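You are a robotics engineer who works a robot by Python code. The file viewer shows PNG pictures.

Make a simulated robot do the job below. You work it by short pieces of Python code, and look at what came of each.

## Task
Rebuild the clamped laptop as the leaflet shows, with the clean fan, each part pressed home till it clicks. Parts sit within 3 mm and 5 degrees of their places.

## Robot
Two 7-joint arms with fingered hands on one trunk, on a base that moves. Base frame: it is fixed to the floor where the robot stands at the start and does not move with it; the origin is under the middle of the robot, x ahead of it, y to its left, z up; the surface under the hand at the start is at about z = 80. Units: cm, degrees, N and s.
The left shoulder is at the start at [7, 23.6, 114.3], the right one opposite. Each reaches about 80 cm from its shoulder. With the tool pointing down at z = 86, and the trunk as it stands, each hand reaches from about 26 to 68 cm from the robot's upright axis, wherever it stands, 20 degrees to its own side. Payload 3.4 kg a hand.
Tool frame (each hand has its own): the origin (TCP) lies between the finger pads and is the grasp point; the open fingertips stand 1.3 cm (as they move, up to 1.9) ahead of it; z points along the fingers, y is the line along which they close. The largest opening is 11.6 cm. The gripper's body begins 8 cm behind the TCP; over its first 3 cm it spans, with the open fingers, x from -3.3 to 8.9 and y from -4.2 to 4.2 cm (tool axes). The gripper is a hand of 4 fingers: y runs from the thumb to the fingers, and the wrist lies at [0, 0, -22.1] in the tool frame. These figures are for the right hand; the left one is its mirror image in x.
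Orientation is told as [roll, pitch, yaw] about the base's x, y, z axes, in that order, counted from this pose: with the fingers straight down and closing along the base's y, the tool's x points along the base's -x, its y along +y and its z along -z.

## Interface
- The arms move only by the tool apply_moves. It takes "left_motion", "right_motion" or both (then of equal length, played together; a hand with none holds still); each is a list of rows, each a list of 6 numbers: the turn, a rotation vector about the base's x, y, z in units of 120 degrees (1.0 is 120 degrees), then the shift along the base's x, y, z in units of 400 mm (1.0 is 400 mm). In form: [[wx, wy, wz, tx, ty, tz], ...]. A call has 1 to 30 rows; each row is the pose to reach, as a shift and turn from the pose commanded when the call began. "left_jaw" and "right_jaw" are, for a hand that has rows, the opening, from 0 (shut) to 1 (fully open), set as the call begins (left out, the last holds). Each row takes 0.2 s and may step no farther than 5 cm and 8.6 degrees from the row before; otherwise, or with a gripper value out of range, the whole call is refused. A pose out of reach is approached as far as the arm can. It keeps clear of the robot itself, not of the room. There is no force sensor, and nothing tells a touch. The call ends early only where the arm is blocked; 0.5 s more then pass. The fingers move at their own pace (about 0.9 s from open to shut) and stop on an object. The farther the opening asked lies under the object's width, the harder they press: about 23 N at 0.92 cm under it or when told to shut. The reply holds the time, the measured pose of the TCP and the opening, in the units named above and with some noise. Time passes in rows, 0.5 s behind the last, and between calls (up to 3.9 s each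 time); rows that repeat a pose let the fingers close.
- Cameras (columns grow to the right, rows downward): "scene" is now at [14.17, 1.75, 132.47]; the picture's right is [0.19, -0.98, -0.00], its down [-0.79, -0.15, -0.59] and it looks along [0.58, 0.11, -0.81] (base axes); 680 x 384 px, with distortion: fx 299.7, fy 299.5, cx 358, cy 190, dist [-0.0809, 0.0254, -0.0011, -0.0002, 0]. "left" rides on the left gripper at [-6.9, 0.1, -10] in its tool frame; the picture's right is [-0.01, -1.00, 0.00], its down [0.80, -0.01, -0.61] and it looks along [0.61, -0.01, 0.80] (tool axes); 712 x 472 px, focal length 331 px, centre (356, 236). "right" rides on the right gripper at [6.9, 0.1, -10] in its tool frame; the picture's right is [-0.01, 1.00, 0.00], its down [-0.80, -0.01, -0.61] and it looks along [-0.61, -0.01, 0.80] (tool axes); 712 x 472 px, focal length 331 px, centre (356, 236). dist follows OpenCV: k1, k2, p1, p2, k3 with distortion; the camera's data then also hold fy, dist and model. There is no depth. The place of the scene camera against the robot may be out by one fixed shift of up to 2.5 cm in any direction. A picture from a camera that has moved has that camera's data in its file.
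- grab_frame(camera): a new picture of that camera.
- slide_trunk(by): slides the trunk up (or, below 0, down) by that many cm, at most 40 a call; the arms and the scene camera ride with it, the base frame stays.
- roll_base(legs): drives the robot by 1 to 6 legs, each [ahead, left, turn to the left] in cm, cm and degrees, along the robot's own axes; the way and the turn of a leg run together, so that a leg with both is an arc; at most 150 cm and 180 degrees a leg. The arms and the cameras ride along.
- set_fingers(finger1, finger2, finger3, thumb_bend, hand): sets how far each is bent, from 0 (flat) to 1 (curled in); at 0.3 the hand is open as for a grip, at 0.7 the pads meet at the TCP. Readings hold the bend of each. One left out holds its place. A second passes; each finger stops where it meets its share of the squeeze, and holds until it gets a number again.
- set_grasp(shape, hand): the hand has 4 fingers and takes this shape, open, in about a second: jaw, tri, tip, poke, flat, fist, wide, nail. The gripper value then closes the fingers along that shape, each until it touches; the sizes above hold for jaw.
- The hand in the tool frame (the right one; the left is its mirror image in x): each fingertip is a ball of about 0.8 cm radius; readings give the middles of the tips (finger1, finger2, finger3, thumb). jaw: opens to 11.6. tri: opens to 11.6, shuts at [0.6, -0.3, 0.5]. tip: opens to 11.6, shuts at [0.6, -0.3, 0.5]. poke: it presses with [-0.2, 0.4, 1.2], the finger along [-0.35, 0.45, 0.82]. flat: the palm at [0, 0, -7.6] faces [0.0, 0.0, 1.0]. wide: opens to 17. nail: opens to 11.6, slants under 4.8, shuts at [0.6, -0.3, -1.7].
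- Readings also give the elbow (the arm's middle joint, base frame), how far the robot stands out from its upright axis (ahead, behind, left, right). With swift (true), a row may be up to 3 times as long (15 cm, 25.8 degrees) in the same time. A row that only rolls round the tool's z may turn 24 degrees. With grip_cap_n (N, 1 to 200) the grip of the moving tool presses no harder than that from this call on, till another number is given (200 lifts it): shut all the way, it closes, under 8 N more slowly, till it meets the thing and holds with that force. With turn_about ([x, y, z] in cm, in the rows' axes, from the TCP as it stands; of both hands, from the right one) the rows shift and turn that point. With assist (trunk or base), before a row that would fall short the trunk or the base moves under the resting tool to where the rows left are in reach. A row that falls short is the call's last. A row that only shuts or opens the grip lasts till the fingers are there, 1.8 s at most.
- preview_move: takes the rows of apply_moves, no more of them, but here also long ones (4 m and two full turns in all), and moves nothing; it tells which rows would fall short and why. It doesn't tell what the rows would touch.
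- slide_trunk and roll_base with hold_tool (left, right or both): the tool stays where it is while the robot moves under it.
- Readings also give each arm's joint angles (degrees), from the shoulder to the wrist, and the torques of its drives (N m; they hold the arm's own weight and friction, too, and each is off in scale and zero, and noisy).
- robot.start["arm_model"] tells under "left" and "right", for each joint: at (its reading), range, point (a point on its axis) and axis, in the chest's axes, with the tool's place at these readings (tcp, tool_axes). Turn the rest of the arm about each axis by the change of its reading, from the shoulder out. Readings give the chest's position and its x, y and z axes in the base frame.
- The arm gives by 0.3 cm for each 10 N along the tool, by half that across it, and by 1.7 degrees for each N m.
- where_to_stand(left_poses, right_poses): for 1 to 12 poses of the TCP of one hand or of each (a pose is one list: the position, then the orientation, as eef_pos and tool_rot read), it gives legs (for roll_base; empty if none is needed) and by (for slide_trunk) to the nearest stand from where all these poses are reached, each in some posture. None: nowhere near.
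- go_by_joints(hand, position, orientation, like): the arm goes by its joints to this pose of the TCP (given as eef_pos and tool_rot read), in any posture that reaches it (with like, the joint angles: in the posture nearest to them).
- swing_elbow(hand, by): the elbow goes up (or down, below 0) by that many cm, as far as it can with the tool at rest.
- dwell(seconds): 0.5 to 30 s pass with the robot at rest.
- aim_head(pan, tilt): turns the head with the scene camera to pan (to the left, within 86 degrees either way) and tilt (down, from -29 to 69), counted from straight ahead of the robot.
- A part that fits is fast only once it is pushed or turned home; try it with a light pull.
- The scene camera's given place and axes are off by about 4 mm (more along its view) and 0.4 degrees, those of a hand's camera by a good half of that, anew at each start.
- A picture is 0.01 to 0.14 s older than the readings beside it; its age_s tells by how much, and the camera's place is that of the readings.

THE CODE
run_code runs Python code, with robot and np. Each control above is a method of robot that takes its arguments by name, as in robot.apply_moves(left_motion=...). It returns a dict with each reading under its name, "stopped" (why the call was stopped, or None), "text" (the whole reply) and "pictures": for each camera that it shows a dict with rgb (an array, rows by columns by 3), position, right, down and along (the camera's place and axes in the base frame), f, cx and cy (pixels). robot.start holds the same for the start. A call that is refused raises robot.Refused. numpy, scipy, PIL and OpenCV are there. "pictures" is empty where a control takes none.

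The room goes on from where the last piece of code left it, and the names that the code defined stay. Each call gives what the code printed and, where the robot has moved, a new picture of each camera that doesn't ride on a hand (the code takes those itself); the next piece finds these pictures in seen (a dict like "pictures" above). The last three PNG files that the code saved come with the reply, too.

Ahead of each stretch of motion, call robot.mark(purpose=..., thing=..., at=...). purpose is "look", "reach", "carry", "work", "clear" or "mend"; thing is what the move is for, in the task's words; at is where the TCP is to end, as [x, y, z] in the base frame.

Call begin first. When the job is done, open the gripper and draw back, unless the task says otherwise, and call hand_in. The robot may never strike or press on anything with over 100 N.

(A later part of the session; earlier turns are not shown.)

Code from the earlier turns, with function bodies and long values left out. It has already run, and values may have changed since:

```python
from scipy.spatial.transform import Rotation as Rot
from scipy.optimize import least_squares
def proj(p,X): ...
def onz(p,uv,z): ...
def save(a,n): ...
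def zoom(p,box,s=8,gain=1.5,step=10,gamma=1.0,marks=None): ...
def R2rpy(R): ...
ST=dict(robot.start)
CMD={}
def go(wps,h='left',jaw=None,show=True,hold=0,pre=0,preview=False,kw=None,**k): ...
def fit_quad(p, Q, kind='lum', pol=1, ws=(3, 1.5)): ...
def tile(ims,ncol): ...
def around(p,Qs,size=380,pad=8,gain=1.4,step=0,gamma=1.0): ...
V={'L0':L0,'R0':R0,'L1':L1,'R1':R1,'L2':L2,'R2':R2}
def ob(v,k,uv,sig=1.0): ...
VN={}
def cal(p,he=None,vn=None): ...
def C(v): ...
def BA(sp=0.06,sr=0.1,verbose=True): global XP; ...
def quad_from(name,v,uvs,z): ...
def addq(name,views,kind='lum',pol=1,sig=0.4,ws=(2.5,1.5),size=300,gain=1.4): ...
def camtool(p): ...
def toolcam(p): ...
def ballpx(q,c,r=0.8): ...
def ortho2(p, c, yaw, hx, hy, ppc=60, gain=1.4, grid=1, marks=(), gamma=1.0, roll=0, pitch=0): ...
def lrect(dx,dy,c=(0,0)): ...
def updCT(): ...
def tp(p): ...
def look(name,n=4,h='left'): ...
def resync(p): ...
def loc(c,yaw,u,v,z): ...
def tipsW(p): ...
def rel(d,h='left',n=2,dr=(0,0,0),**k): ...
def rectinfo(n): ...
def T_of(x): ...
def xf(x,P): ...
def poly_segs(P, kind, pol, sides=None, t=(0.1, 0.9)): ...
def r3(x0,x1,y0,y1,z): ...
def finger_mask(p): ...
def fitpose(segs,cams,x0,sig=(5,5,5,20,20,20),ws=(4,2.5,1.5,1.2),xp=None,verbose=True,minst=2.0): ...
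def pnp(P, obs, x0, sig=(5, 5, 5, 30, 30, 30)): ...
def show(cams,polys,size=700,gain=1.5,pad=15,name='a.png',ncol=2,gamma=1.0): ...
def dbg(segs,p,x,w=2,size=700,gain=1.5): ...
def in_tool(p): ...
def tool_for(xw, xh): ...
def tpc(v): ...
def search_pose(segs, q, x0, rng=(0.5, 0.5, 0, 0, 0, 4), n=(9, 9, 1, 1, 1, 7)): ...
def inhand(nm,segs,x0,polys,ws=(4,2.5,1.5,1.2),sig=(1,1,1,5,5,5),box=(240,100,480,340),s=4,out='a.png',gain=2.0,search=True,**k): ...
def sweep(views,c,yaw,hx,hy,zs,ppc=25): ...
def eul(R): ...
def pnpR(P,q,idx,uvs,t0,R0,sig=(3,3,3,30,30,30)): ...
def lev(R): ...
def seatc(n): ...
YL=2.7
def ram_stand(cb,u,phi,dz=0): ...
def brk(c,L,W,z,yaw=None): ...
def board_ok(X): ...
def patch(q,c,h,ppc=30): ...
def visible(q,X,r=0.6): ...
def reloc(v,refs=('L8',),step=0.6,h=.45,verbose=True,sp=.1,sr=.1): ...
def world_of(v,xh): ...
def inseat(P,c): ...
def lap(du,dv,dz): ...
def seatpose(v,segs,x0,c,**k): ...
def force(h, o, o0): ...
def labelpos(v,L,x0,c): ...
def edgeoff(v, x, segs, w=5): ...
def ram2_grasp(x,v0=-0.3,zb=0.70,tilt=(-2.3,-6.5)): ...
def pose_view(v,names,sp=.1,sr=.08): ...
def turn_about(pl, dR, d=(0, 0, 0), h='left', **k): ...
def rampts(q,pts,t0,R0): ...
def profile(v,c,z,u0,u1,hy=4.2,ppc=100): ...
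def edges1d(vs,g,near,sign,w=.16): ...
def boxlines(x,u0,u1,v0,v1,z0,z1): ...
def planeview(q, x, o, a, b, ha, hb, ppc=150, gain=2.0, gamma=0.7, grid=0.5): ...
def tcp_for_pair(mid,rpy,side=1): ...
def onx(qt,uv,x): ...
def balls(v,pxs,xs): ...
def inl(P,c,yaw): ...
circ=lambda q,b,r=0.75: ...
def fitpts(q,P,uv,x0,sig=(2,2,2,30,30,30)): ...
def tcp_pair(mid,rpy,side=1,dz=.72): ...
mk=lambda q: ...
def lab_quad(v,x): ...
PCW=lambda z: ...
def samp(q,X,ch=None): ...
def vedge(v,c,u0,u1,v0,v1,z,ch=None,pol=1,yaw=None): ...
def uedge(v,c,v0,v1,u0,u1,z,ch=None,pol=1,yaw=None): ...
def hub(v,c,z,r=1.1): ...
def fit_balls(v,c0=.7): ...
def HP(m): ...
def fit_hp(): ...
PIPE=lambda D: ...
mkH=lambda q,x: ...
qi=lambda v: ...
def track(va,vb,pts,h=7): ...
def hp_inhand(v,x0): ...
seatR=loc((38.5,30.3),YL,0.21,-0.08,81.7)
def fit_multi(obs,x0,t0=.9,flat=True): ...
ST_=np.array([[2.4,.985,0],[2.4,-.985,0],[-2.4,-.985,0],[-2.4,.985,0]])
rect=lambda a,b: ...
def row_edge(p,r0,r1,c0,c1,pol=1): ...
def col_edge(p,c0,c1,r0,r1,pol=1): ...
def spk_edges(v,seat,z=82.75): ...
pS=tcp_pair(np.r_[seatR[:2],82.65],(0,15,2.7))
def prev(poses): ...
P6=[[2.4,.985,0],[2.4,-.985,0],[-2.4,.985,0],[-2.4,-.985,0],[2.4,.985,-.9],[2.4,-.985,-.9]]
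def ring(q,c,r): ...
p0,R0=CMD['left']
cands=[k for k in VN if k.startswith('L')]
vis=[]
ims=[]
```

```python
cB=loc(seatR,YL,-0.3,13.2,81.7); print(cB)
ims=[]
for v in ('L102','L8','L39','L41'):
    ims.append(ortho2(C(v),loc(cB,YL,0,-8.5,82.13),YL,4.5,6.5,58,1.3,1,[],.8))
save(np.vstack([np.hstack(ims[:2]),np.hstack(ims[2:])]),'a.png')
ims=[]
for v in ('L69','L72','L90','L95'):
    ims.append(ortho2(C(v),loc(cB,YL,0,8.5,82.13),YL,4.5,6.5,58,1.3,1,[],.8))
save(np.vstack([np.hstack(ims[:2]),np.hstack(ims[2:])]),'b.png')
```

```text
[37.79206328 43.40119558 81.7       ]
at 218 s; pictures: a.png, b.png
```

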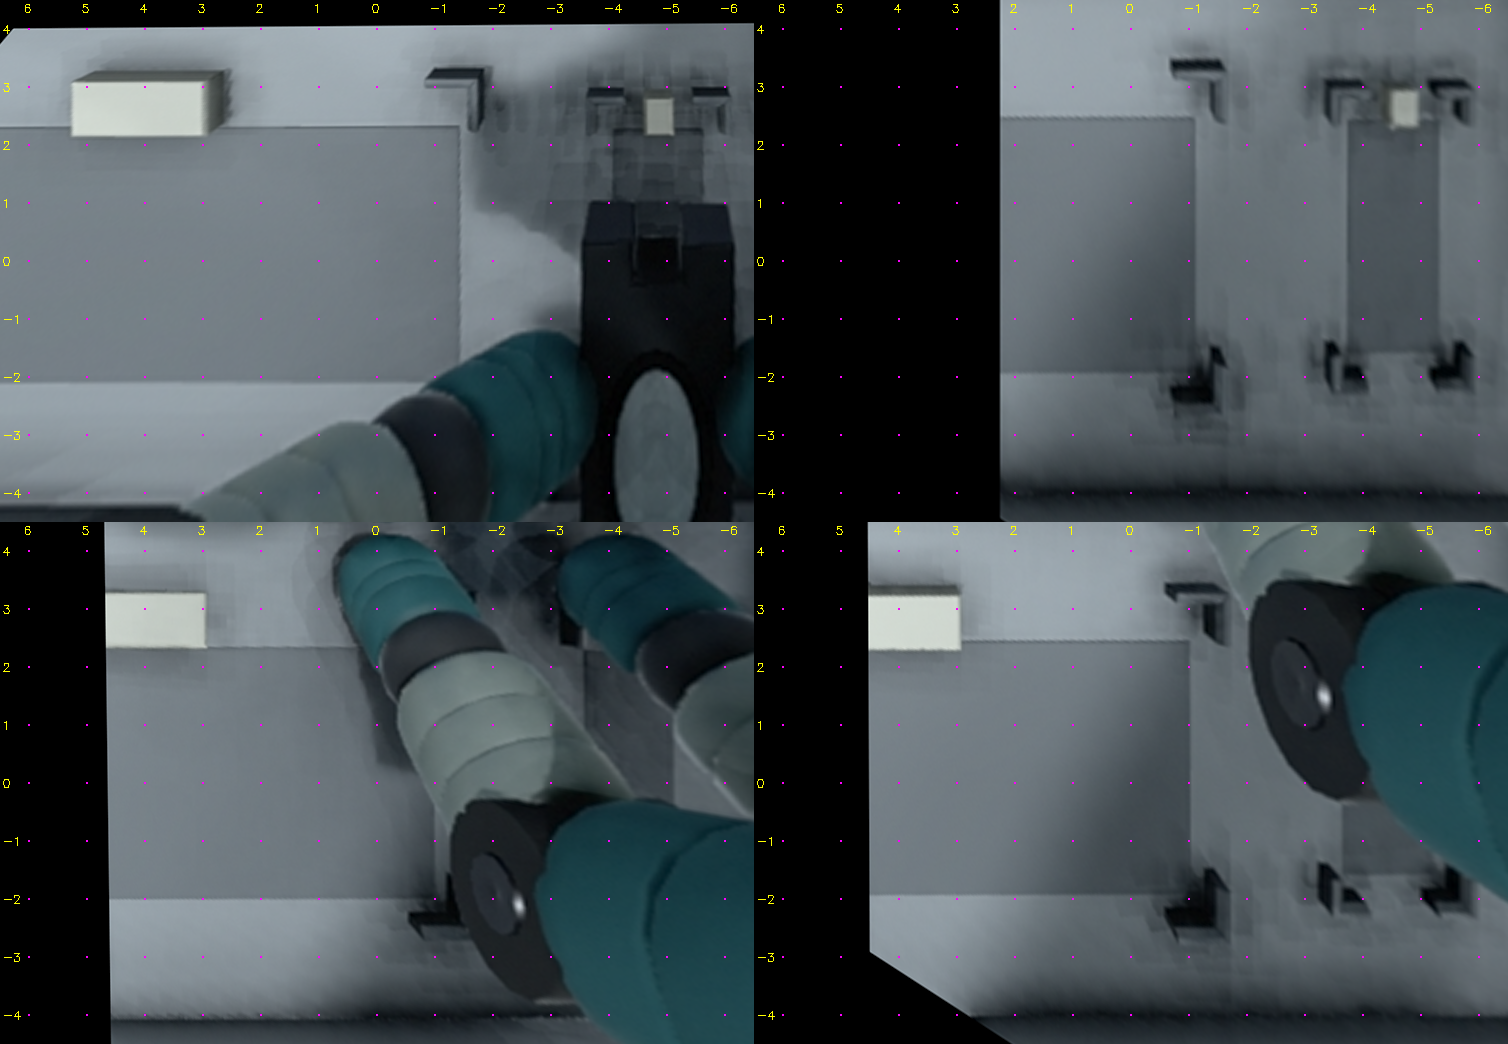

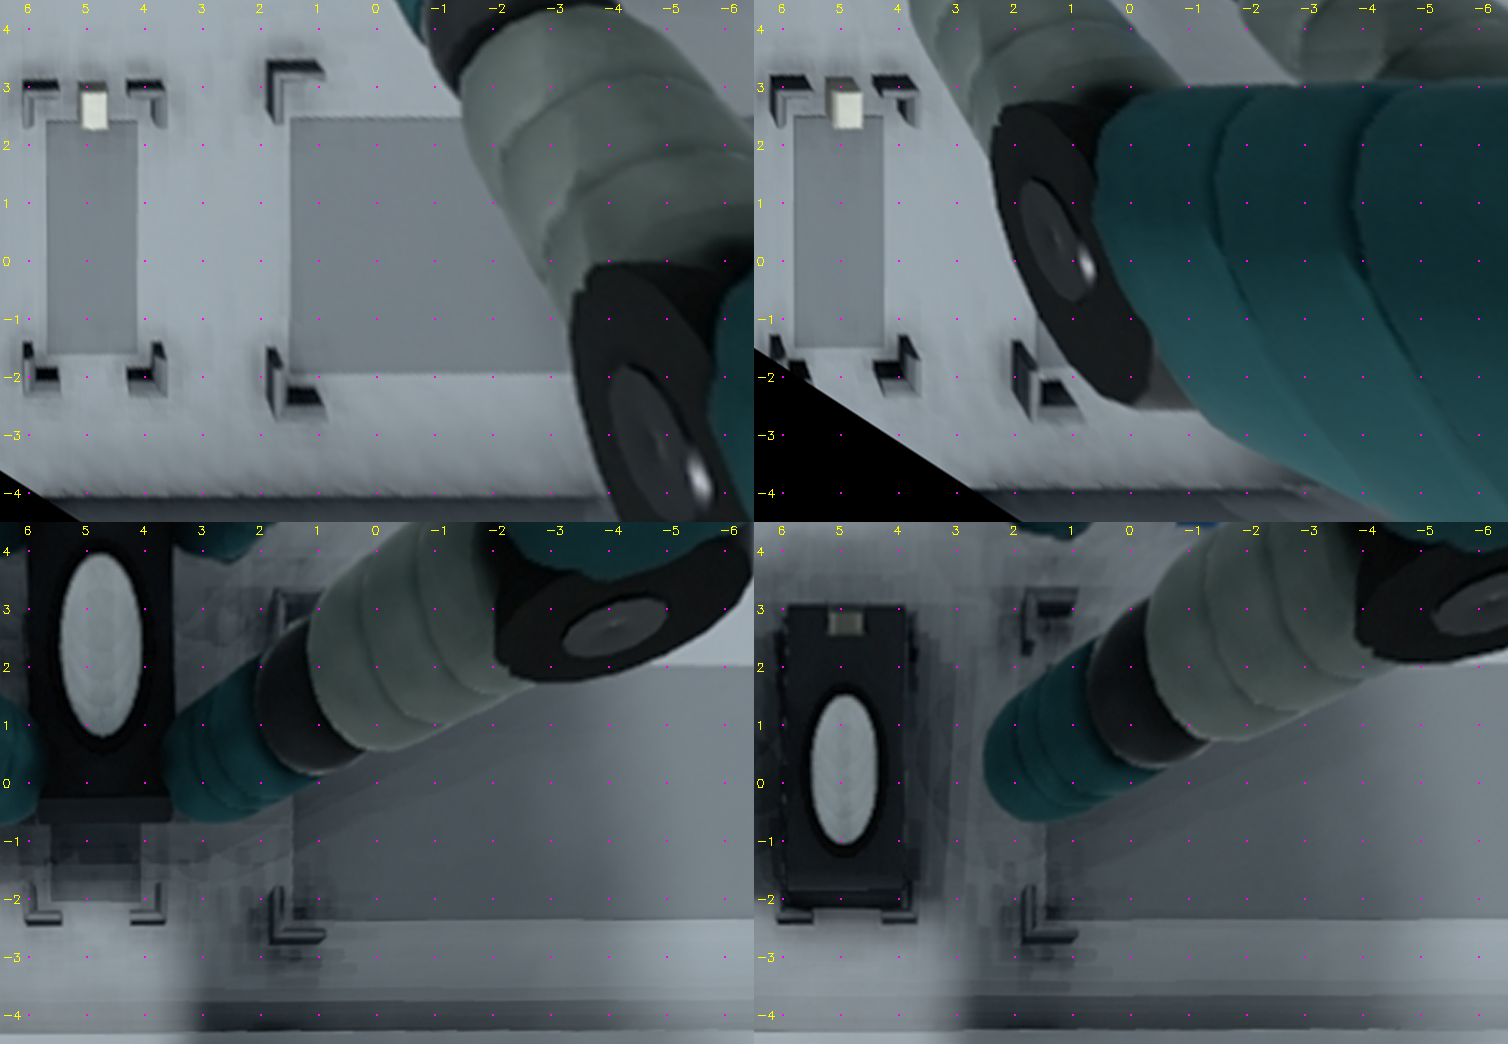

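```python
def regpts(v,P,uv,sp=.15,sr=.1,verbose=True):
    P=np.array(P,float); uv=np.array(uv,float)
    def f(x): return np.r_[((proj(cal(V[v],None,x),P)-uv)/.6).ravel(),x/np.array([sp]*3+[sr]*3)]
    r=least_squares(f,np.zeros(6)); VN[v]=r.x
    if verbose: print('reg',v,r.x.round(3),'res',(proj(C(v),P)-uv).round(1).tolist())
# bed corners from earlier views
def ortho_pt(v,c,u,w,z0,z):
    return onz(C(v),proj(C(v),loc(c,YL,u,w,z0)),z)
c0=loc(cB,YL,0,-8.5,82.13)
for v,u,w in (('L8',2.47,-1.12),('L41',2.44,-1.03),('L102',2.31,-1.45)): print(v,inl(ortho_pt(v,c0,u,w,82.13,81.71),seatR,YL).round(2))
for v,u,w in (('L8',2.12,.95),('L8',2.12,-.61),('L102',1.98,.63),('L102',1.98,-.93)): print(v,inl(ortho_pt(v,seatR,u,w,82.13,81.71),seatR,YL).round(2))
p=V['L102']
print('rows',row_edge(p,91,101,335,350,-1),row_edge(p,91,101,378,392,-1),row_edge(p,212,221,339,349,1),row_edge(p,213,223,370,381,1))
print('cols',[ (r+3,round(col_edge(p,324,342,r,r+6,-1),2),round(col_edge(p,378,402,r,r+6,1),2)) for r in (98,112,120,198,207)])
print('key',row_edge(p,41,48,361,370,1),row_edge(p,60,68,361,370,-1),col_edge(p,354,362,48,60,1),col_edge(p,369,377,48,60,-1))
```

```text
L8 [[ 1.97  3.49 81.71]]
L41 [[ 1.95  3.47 81.71]]
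L102 [[ 1.82  3.36 81.71]]
L8 [[ 1.92  0.8  81.71]]
L8 [[ 1.92 -0.8  81.71]]
L102 [[ 1.79  0.65 81.71]]
L102 [[ 1.79 -0.97 81.71]]
rows 94.72071973827698 96.47367438386854 217.7862713728627 218.90095702419643
cols [(101, np.float64(331.36), np.float64(396.06)), (115, np.float64(329.75), np.float64(396.96)), (123, np.float64(330.22), np.float64(396.17)), (201, np.float64(334.76), np.float64(386.33)), (210, np.float64(335.34), np.float64(385.4))]
key 45.329687270591684 63.91550260202685 358.8896432914471 372.53931500241197
at 218 s; pictures: none, as the robot has not moved
```

```python
VN['L102']=np.zeros(6)
Pf=[loc(seatR,YL,1.96,3.49,81.71),loc(seatR,YL,1.92,.8,81.71),loc(seatR,YL,1.92,-.8,81.71),loc(seatR,YL,2.645,1.23,82.13),loc(seatR,YL,2.645,-1.23,82.13)]
uvf=[proj(C('L102'),loc(c0,YL,2.31,-1.45,82.13)),proj(C('L102'),loc(seatR,YL,1.98,.63,82.13)),proj(C('L102'),loc(seatR,YL,1.98,-.93,82.13)),[328.2,43.5],[402.7,43.8]]
regpts('L102',Pf,uvf)
qt=in_tool(V['L102'])
uv=[[329.8,112.6],[397.0,114.2],[335.7,217.6],[384.7,219.1],[331.9,94.5],[395.7,96.7]]
xhA=fitpts(qt,P6,uv,[1.7,0,-.55,0,-15,0],sig=(.5,.3,.1,3,3,3))
w=world_of('L102',xhA); print(w.round(2), inl(w[:3],seatR,YL).round(2))
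tt,rr=tool_for([seatR[0],seatR[1],83.5,0,0,YL],xhA); print(tt.round(2),rr.round(2),tpc('L102')[0].round(2),R2rpy(tpc('L102')[1]).round(2))
save(zoom(V['L102'],(310,25,420,230),6,1.8,step=10,gamma=.6,marks=[proj(qt,xf(xhA,ST_)),proj(qt,xf(xhA,ST_-[0,0,.9]))]),'b.png')
```

```text
reg L102 [ 0.07   0.154 -0.085  0.003 -0.022 -0.038] res [[-0.0, -0.5], [-0.1, -0.3], [-0.1, -0.3], [-0.0, 0.4], [0.1, 0.6]]
[  1.61   0.    -0.61  -1.57 -16.48  -0.03] rms 0.44
[38.32 30.31 85.07 -1.43 -1.26  2.45] [[-0.39  0.1  85.07]]
[37.35 30.13 84.54] [ 1.64 16.47  3.19] [36.93 30.24 86.08] [ 0.15 15.22  2.51]
at 218 s; pictures: b.png
```

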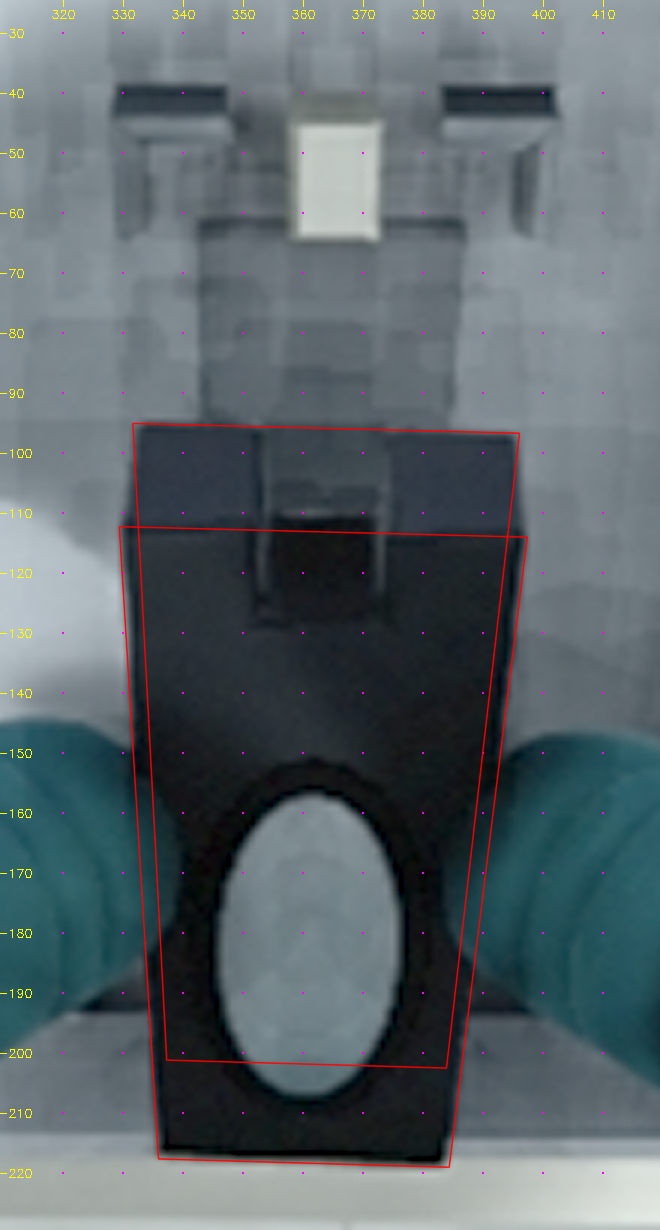

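```python
def step_to(v,xh,centre,dr=(0,0,0),n=3,**k):
    # shift (and turn by dr) so that the held part's origin reaches centre
    t,R=tpc(v); r=R2rpy(R)+np.array(dr,float); Rl=Rot.from_euler('xyz',r,degrees=True).as_matrix()
    d=np.array(centre)-Rl@np.array(xh[:3])-t; print('shift',d.round(2)); return rel(d,n=n,dr=dr,**k)
step_to('L102',xhA,np.r_[seatR[:2],83.45],dr=(1.0,0.7,0.4))
look('L103')
save(np.hstack([zoom(V['L103'],(310,50,420,230),5,1.8,step=10,gamma=.6,marks=[proj(qt,xf(xhA,ST_))]),ortho2(C('L103'),np.r_[seatR[:2],82.13],YL,4.5,4.5,100,1.5,1,[rect(2.645,1.23)],.7)]),'b.png')
```

```text
shift [ 0.41 -0.1  -1.61]
t 219.3 stop None | pos [37.19, 29.86, 84.52] [0.9, 16.1, 3.1] err [-0.28 -0.2   0.09] w 1.14 
   q [92.7, 95.1, -109.0, 128.2, -91.6, 90.6, -53.8] tau [2.42, 0.91, 5.4, 2.74, 0.25, -0.04, -0.2] 
   bend [0.65, 0.72, 0.71, 0.64] tips [[-1.89, 1.62, 0.44], [1.97, 0.43, 0.47], [1.91, -0.73, 0.38], [-1.75, -1.48, 0.38]]
L103 cam-derived tcp [37.34 30.02 84.35] [ 0.93 15.88  3.16] cmd [37.47 30.06 84.43] [ 1.  15.7  3.1]
at 219 s; pictures: scene, b.png
```

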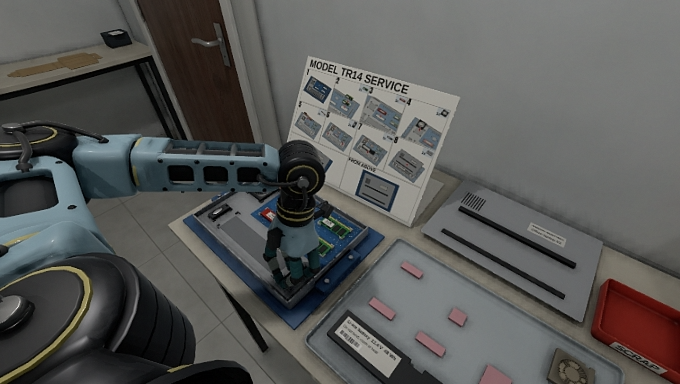

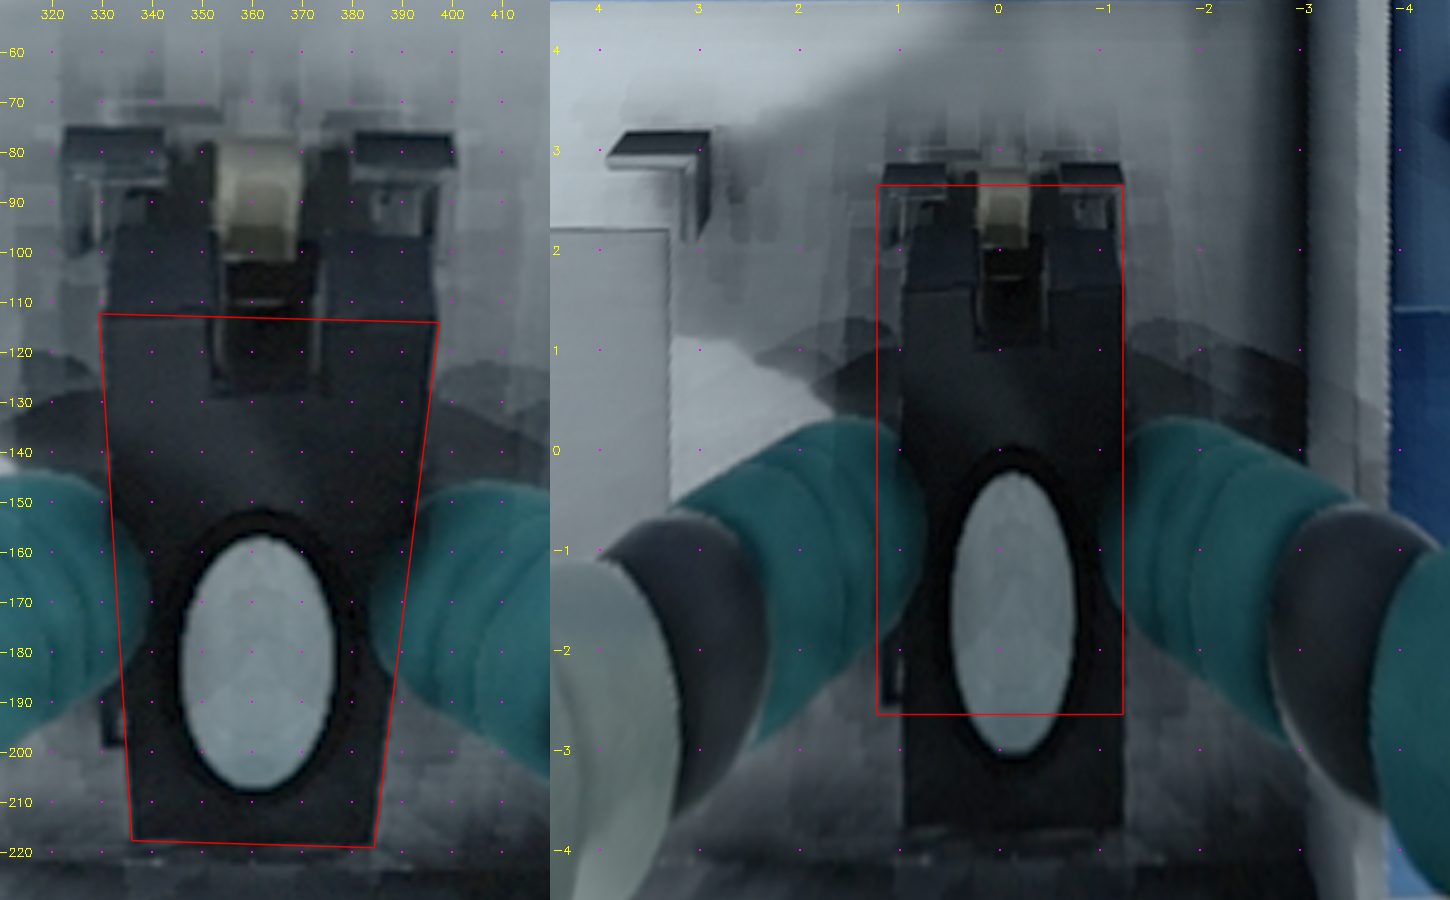

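```python
p=V['L103']; print(row_edge(p,78,86,326,340,1),row_edge(p,78,86,384,398,1), row_edge(V['L102'],41,47,331,345,1),row_edge(V['L102'],41,47,385,399,1))
print(col_edge(p,317,326,77,80,-1),col_edge(p,338,347,77,80,1),col_edge(p,376,385,77,81,-1),col_edge(p,396,405,77,81,1))
p=V['L102'];print(col_edge(p,324,333,40,42,-1),col_edge(p,343,352,40,42,1),col_edge(p,379,388,40,42,-1),col_edge(p,398,407,40,42,1))
VN['L103']=np.zeros(6)
regpts('L103',[Pf[0],Pf[3],Pf[4]],[proj(C('L103'),loc(seatR,YL,2.2,3.3,82.13)),[321.5,82.0],[401.3,82.7]])
w=world_of('L103',xhA); print(w.round(2), inl(w[:3],seatR,YL).round(2))
```

```text
85.30956112852665 82.98336594911937 43.926913311570544 44.14263931244802
321.8361153262519 342.60320284697514 380.5154867256638 400.65593483320407
328.3909218859958 347.2552083333333 383.12620423892105 402.25026343519494
reg L103 [ 0.017  0.037  0.047 -0.015 -0.003 -0.033] res [[0.0, -0.3], [-0.2, -0.3], [0.1, 0.6]]
[38.73 30.15 83.38 -0.7  -0.6   2.84] [[ 0.01 -0.08 83.38]]
at 219 s; pictures: none, as the robot has not moved
```

```python
o0=dict(ST)
rel(lap(0.0,0.11,-0.1),n=1,show=False)
rel(lap(0.0,0.0,-0.5),n=2)
look('L104'); print(force('left',ST,o0))
save(np.hstack([zoom(V['L104'],(310,50,420,230),5,1.8,step=10,gamma=.6,marks=[proj(qt,xf(xhA,ST_))]),ortho2(C('L104'),np.r_[seatR[:2],82.13],YL,4.5,4.5,100,1.5,1,[rect(2.645,1.23)],.7)]),'b.png')
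```

```text
t 220.8 stop None | pos [37.32, 29.98, 83.89] [0.9, 16.0, 3.1] err [-0.15 -0.19  0.06] w 1.13 
   q [92.0, 94.9, -109.5, 127.9, -92.2, 89.6, -53.9] tau [2.11, 0.62, 5.39, 2.44, 0.22, -0.03, -0.27] 
   bend [0.65, 0.72, 0.71, 0.64] tips [[-1.89, 1.62, 0.44], [1.97, 0.43, 0.47], [1.91, -0.73, 0.38], [-1.75, -1.48, 0.38]]
L104 cam-derived tcp [37.35 30.01 83.96] [ 0.8  15.98  3.05] cmd [37.47 30.17 83.83] [ 1.  15.7  3.1]
[-0.2 -0.4  0.6]
at 221 s; pictures: scene, b.png
```

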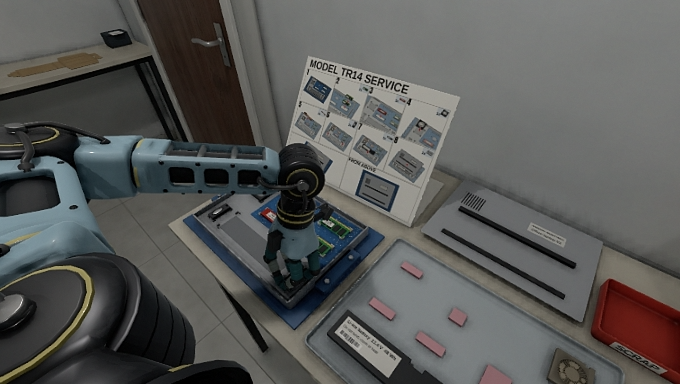

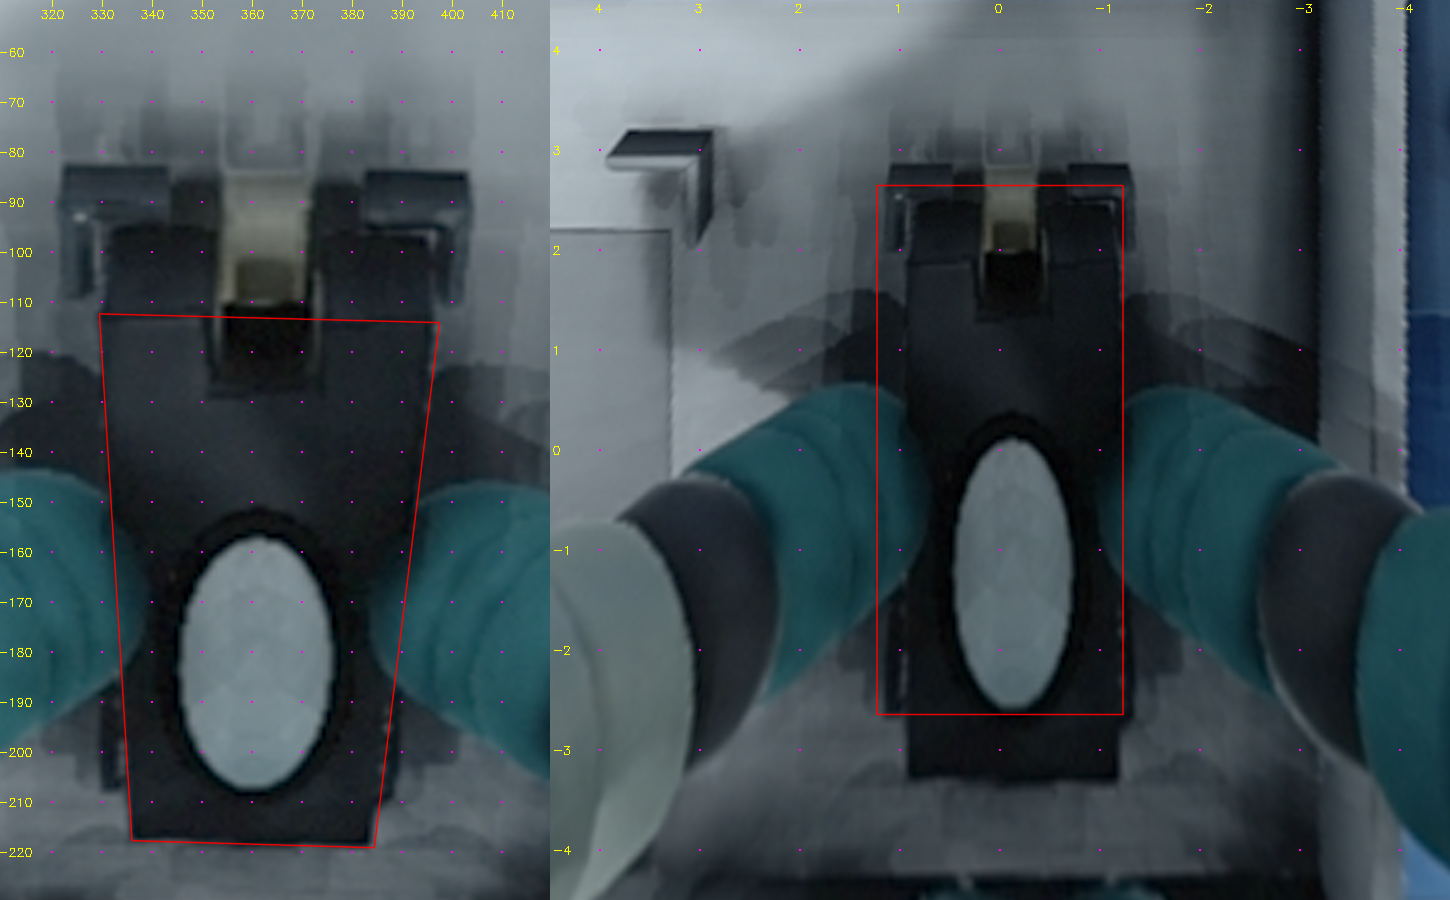

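```python
save(zoom(V['L104'],(370,120,520,260),7,1.8,step=10,gamma=.6),'b.png')
def ray(q,uv):
    d=q['along']+q['right']*(uv[0]-q['cx'])/q['f']+q['down']*(uv[1]-q['cy'])/q['f']; return d/np.linalg.norm(d)
def onx(q,uv,x):
    d=ray(q,uv); return q['position']+d*(x-q['position'][0])/d[0]
for uv in ((406,167),(448,191),(465,190),(426,166)): print(uv,onx(qt,uv,1.9).round(2))
```

```text
(406, 167) [ 1.9  -1.52 -0.62]
(448, 191) [ 1.9  -2.6   1.02]
(465, 190) [ 1.9  -3.14  0.95]
(426, 166) [ 1.9  -2.22 -0.71]
at 221 s; pictures: b.png
```

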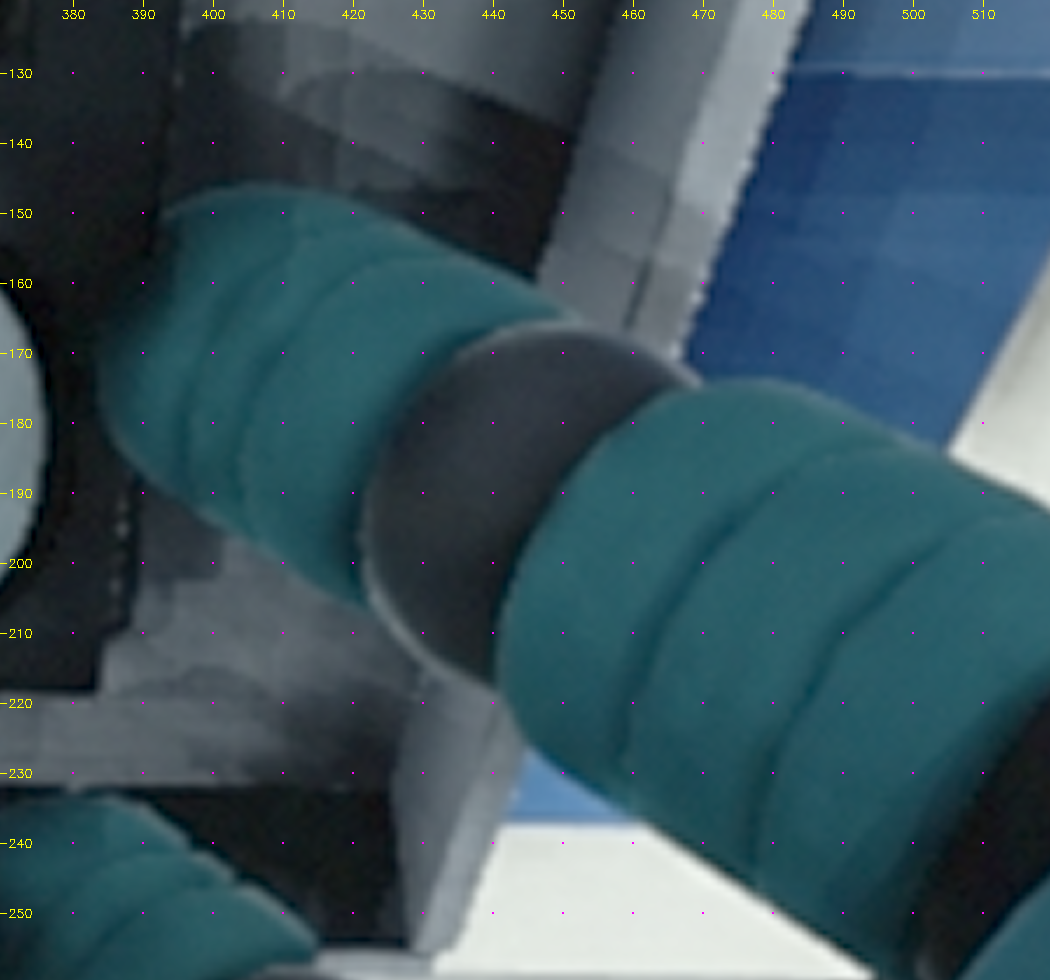

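```python
p0,R0=CMD['left']; r0=R2rpy(R0)
tp_=np.r_[seatR[:2]+[0.1,0.05],85.0]
robot.mark(purpose='work',thing='speaker',at=[float(x) for x in tp_])
go([(p0+[0.05,0,0.9],r0+[0,-1,0]),(tp_,(0,0,YL))],jaw=0.19,n=5,pre=3,ease=False)
look('L105')
save(np.hstack([zoom(V['L105'],(310,80,420,260),5,1.8,step=10,gamma=.6),ortho2(C('L105'),np.r_[seatR[:2],82.75],YL,4.5,4.5,100,1.5,1,[rect(2.4,.985)],.7)]),'b.png')
```

```text
t 223.6 stop None | pos [38.56, 30.12, 85.17] [0.2, 0.3, 2.7] err [-0.25 -0.16  0.17] w 2.11 
   q [92.2, 106.6, -106.9, 138.0, -101.6, 80.8, -55.0] tau [0.29, 0.57, 4.9, 2.56, 0.07, -0.29, -0.28] 
   bend [0.63, 0.63, 0.63, 0.63] tips [[-1.99, 1.93, 0.5], [1.9, 1.76, 0.41], [1.91, -1.9, 0.41], [-1.78, -1.87, 0.48]]
L105 cam-derived tcp [38.68 30.08 85.21] [0.15 0.14 2.57] cmd [38.81 30.28 85.  ] [0.  0.  2.7]
at 224 s; pictures: scene, b.png
```

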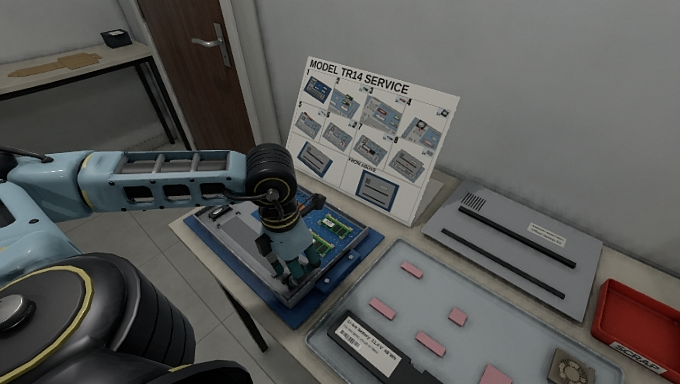

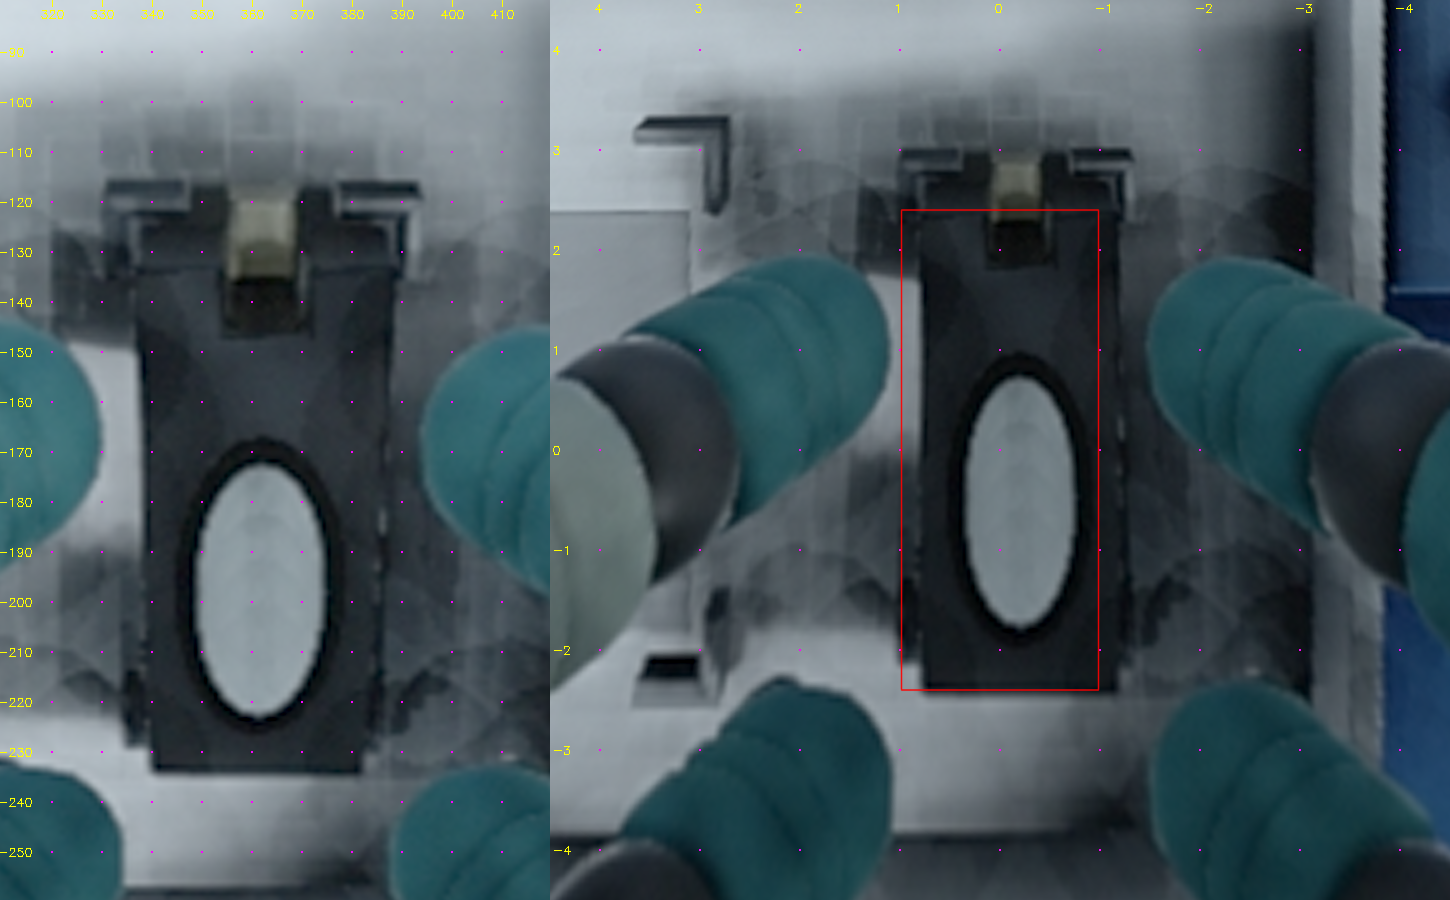

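```python
regpts('L105',[Pf[0],Pf[3],Pf[4]],[proj(C('L105'),loc(seatR,YL,2.39,3.09,82.75)),[330.5,119.0],[393.7,119.2]])
print(tpc('L105')[0].round(2))
def spk2(v,seat,z=82.75):
    a=uedge(v,seat,.45,.85,-2.9,-2.0,z,pol=-1); b=uedge(v,seat,-.85,-.45,-2.9,-2.0,z,pol=-1)
    c=uedge(v,seat,-.1,.1,.4,1.3,z,pol=-1); d=uedge(v,seat,-.1,.1,-2.0,-1.3,z,pol=1)
    e=vedge(v,seat,-.6,-.3,.3,.9,z,pol=-1); f=vedge(v,seat,-.6,-.3,-.9,-.3,z,pol=1)
    return np.round([a,b,c,d,e,f],3)
print(spk2('L105',seatR))
p0,R0=CMD['left']
go([(p0+[0,0,-0.6],R2rpy(R0))],jaw=0,n=2,pre=2,ease=False,kw=dict(grip_cap_n=25))
o0=dict(ST)
rel([0,0,-1.2],n=4,hold=1)
look('L106'); print(force('left',ST,o0))
save(np.hstack([zoom(V['L106'],(310,80,420,260),5,1.8,step=10,gamma=.6),ortho2(C('L106'),np.r_[seatR[:2],82.75],YL,4.5,4.5,100,1.5,1,[rect(2.4,.985)],.7)]),'b.png')
```

```text
reg L105 [-0.062  0.16  -0.033  0.013  0.006  0.002] res [[0.4, 0.2], [-0.5, -0.2], [0.1, 0.1]]
[38.62 30.25 85.18]
[-2.49  -2.489  0.667 -1.769  0.494 -0.565]
t 225.5 stop None | pos [38.56, 30.15, 84.56] [0.3, 0.2, 2.7] err [-0.25 -0.13  0.16] w 0.0 
   q [91.4, 106.0, -107.7, 137.6, -102.5, 79.6, -54.7] tau [0.79, 0.13, 5.41, 2.51, 0.14, -0.24, -0.2] 
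   bend [0.71, 0.71, 0.72, 0.7] tips [[-1.89, 0.66, 0.5], [1.86, 0.49, 0.35], [1.88, -0.51, 0.41], [-1.83, -0.32, 0.41]]
t 226.6 stop None | pos [38.71, 30.14, 84.16] [0.5, -0.1, 2.8] err [-0.1  -0.14  0.96] w 0.0 
   q [90.7, 105.4, -108.0, 137.2, -103.5, 78.6, -54.1] tau [-5.05, -1.23, -1.58, 2.65, 1.16, -0.97, -0.27] 
   bend [0.71, 0.71, 0.72, 0.7] tips [[-1.92, 0.61, 0.46], [1.86, 0.49, 0.35], [1.93, -0.37, 0.44], [-1.83, -0.32, 0.41]]
L106 cam-derived tcp [38.79 29.95 84.17] [ 0.51 -0.24  2.79] cmd [38.81 30.28 83.2 ] [0.  0.  2.7]
[-0.4  5.4 27.2]
at 227 s; pictures: scene, b.png
```

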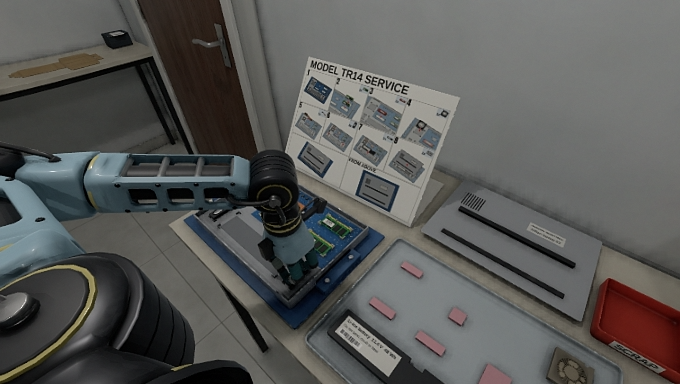

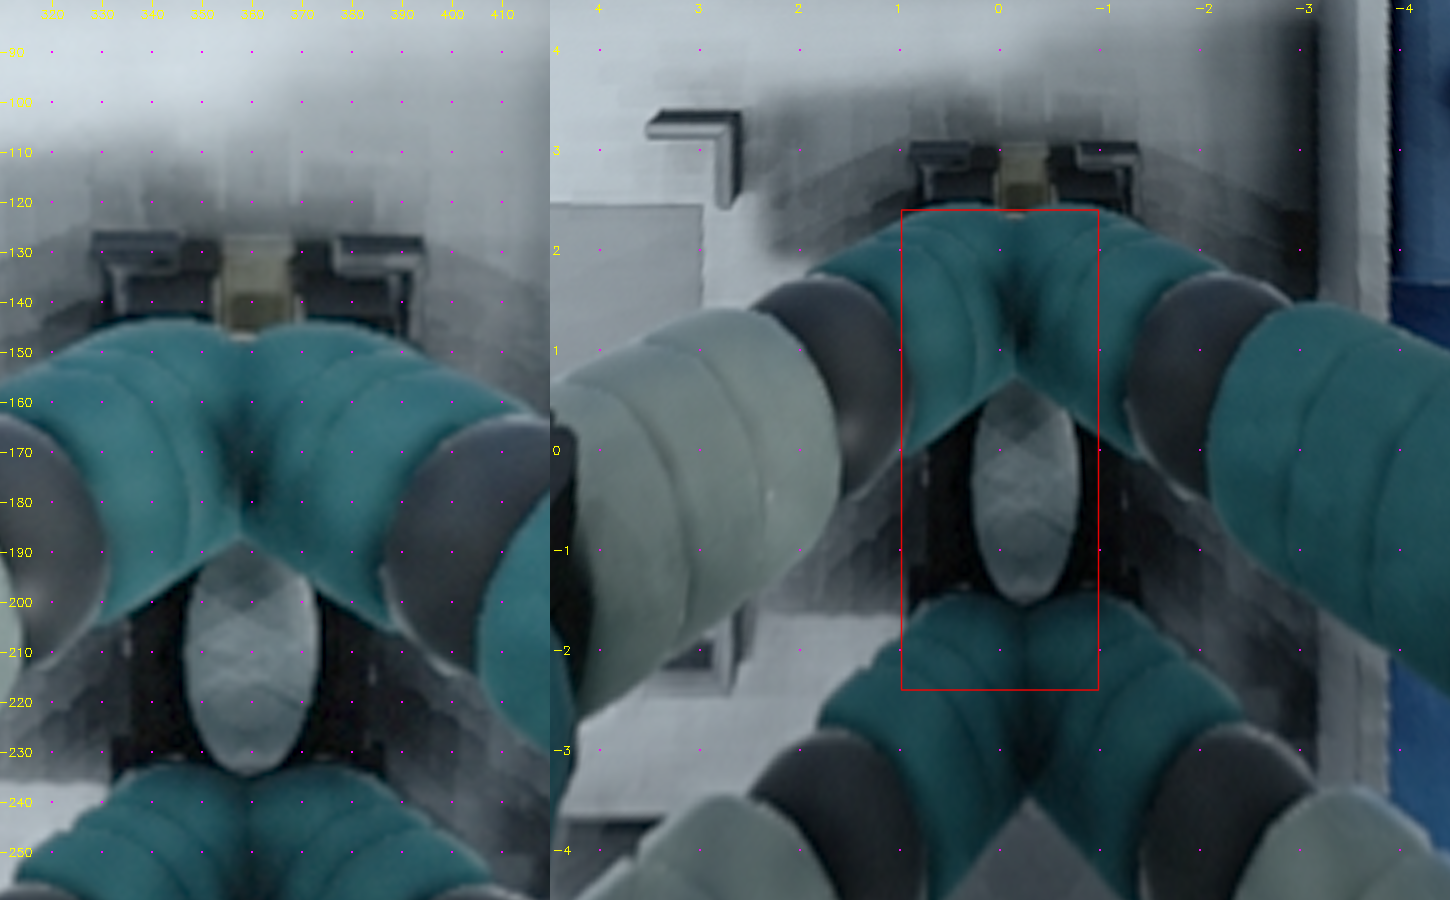

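```python
p0,R0=CMD['left']
robot.mark(purpose='clear',thing='speaker',at=[float(p0[0]),float(p0[1]),87.0])
rel([0,0,1.7],n=2,show=False)
rel([0.2,-0.1,1.9],n=2,jaw=0.3)
look('L107')
save(np.hstack([zoom(V['L107'],(310,60,420,240),5,1.8,step=10,gamma=.6),ortho2(C('L107'),np.r_[seatR[:2],82.75],YL,4.5,4.5,100,1.5,1,[rect(2.4,.985)],.7)]),'b.png')
save(zoom(V['L107'],(0,0,712,472),2,1.3,step=50,gamma=.8),'a.png')
```

```text
t 228.5 stop None | pos [38.89, 29.96, 86.89] [0.3, 0.1, 2.7] err [-0.12 -0.22  0.09] w 3.35 
   q [94.1, 106.7, -104.3, 138.5, -98.7, 84.2, -55.0] tau [1.03, -0.49, 5.73, 2.24, 0.23, -0.17, -0.24] 
   bend [0.59, 0.58, 0.59, 0.58] tips [[-1.89, 2.46, 0.53], [1.94, 2.5, 0.52], [1.91, -2.43, 0.48], [-1.93, -2.54, 0.41]]
L107 cam-derived tcp [38.9  29.96 86.86] [0.19 0.09 2.63] cmd [39.01 30.18 86.8 ] [0.  0.  2.7]
at 229 s; pictures: scene, b.png, a.png
```

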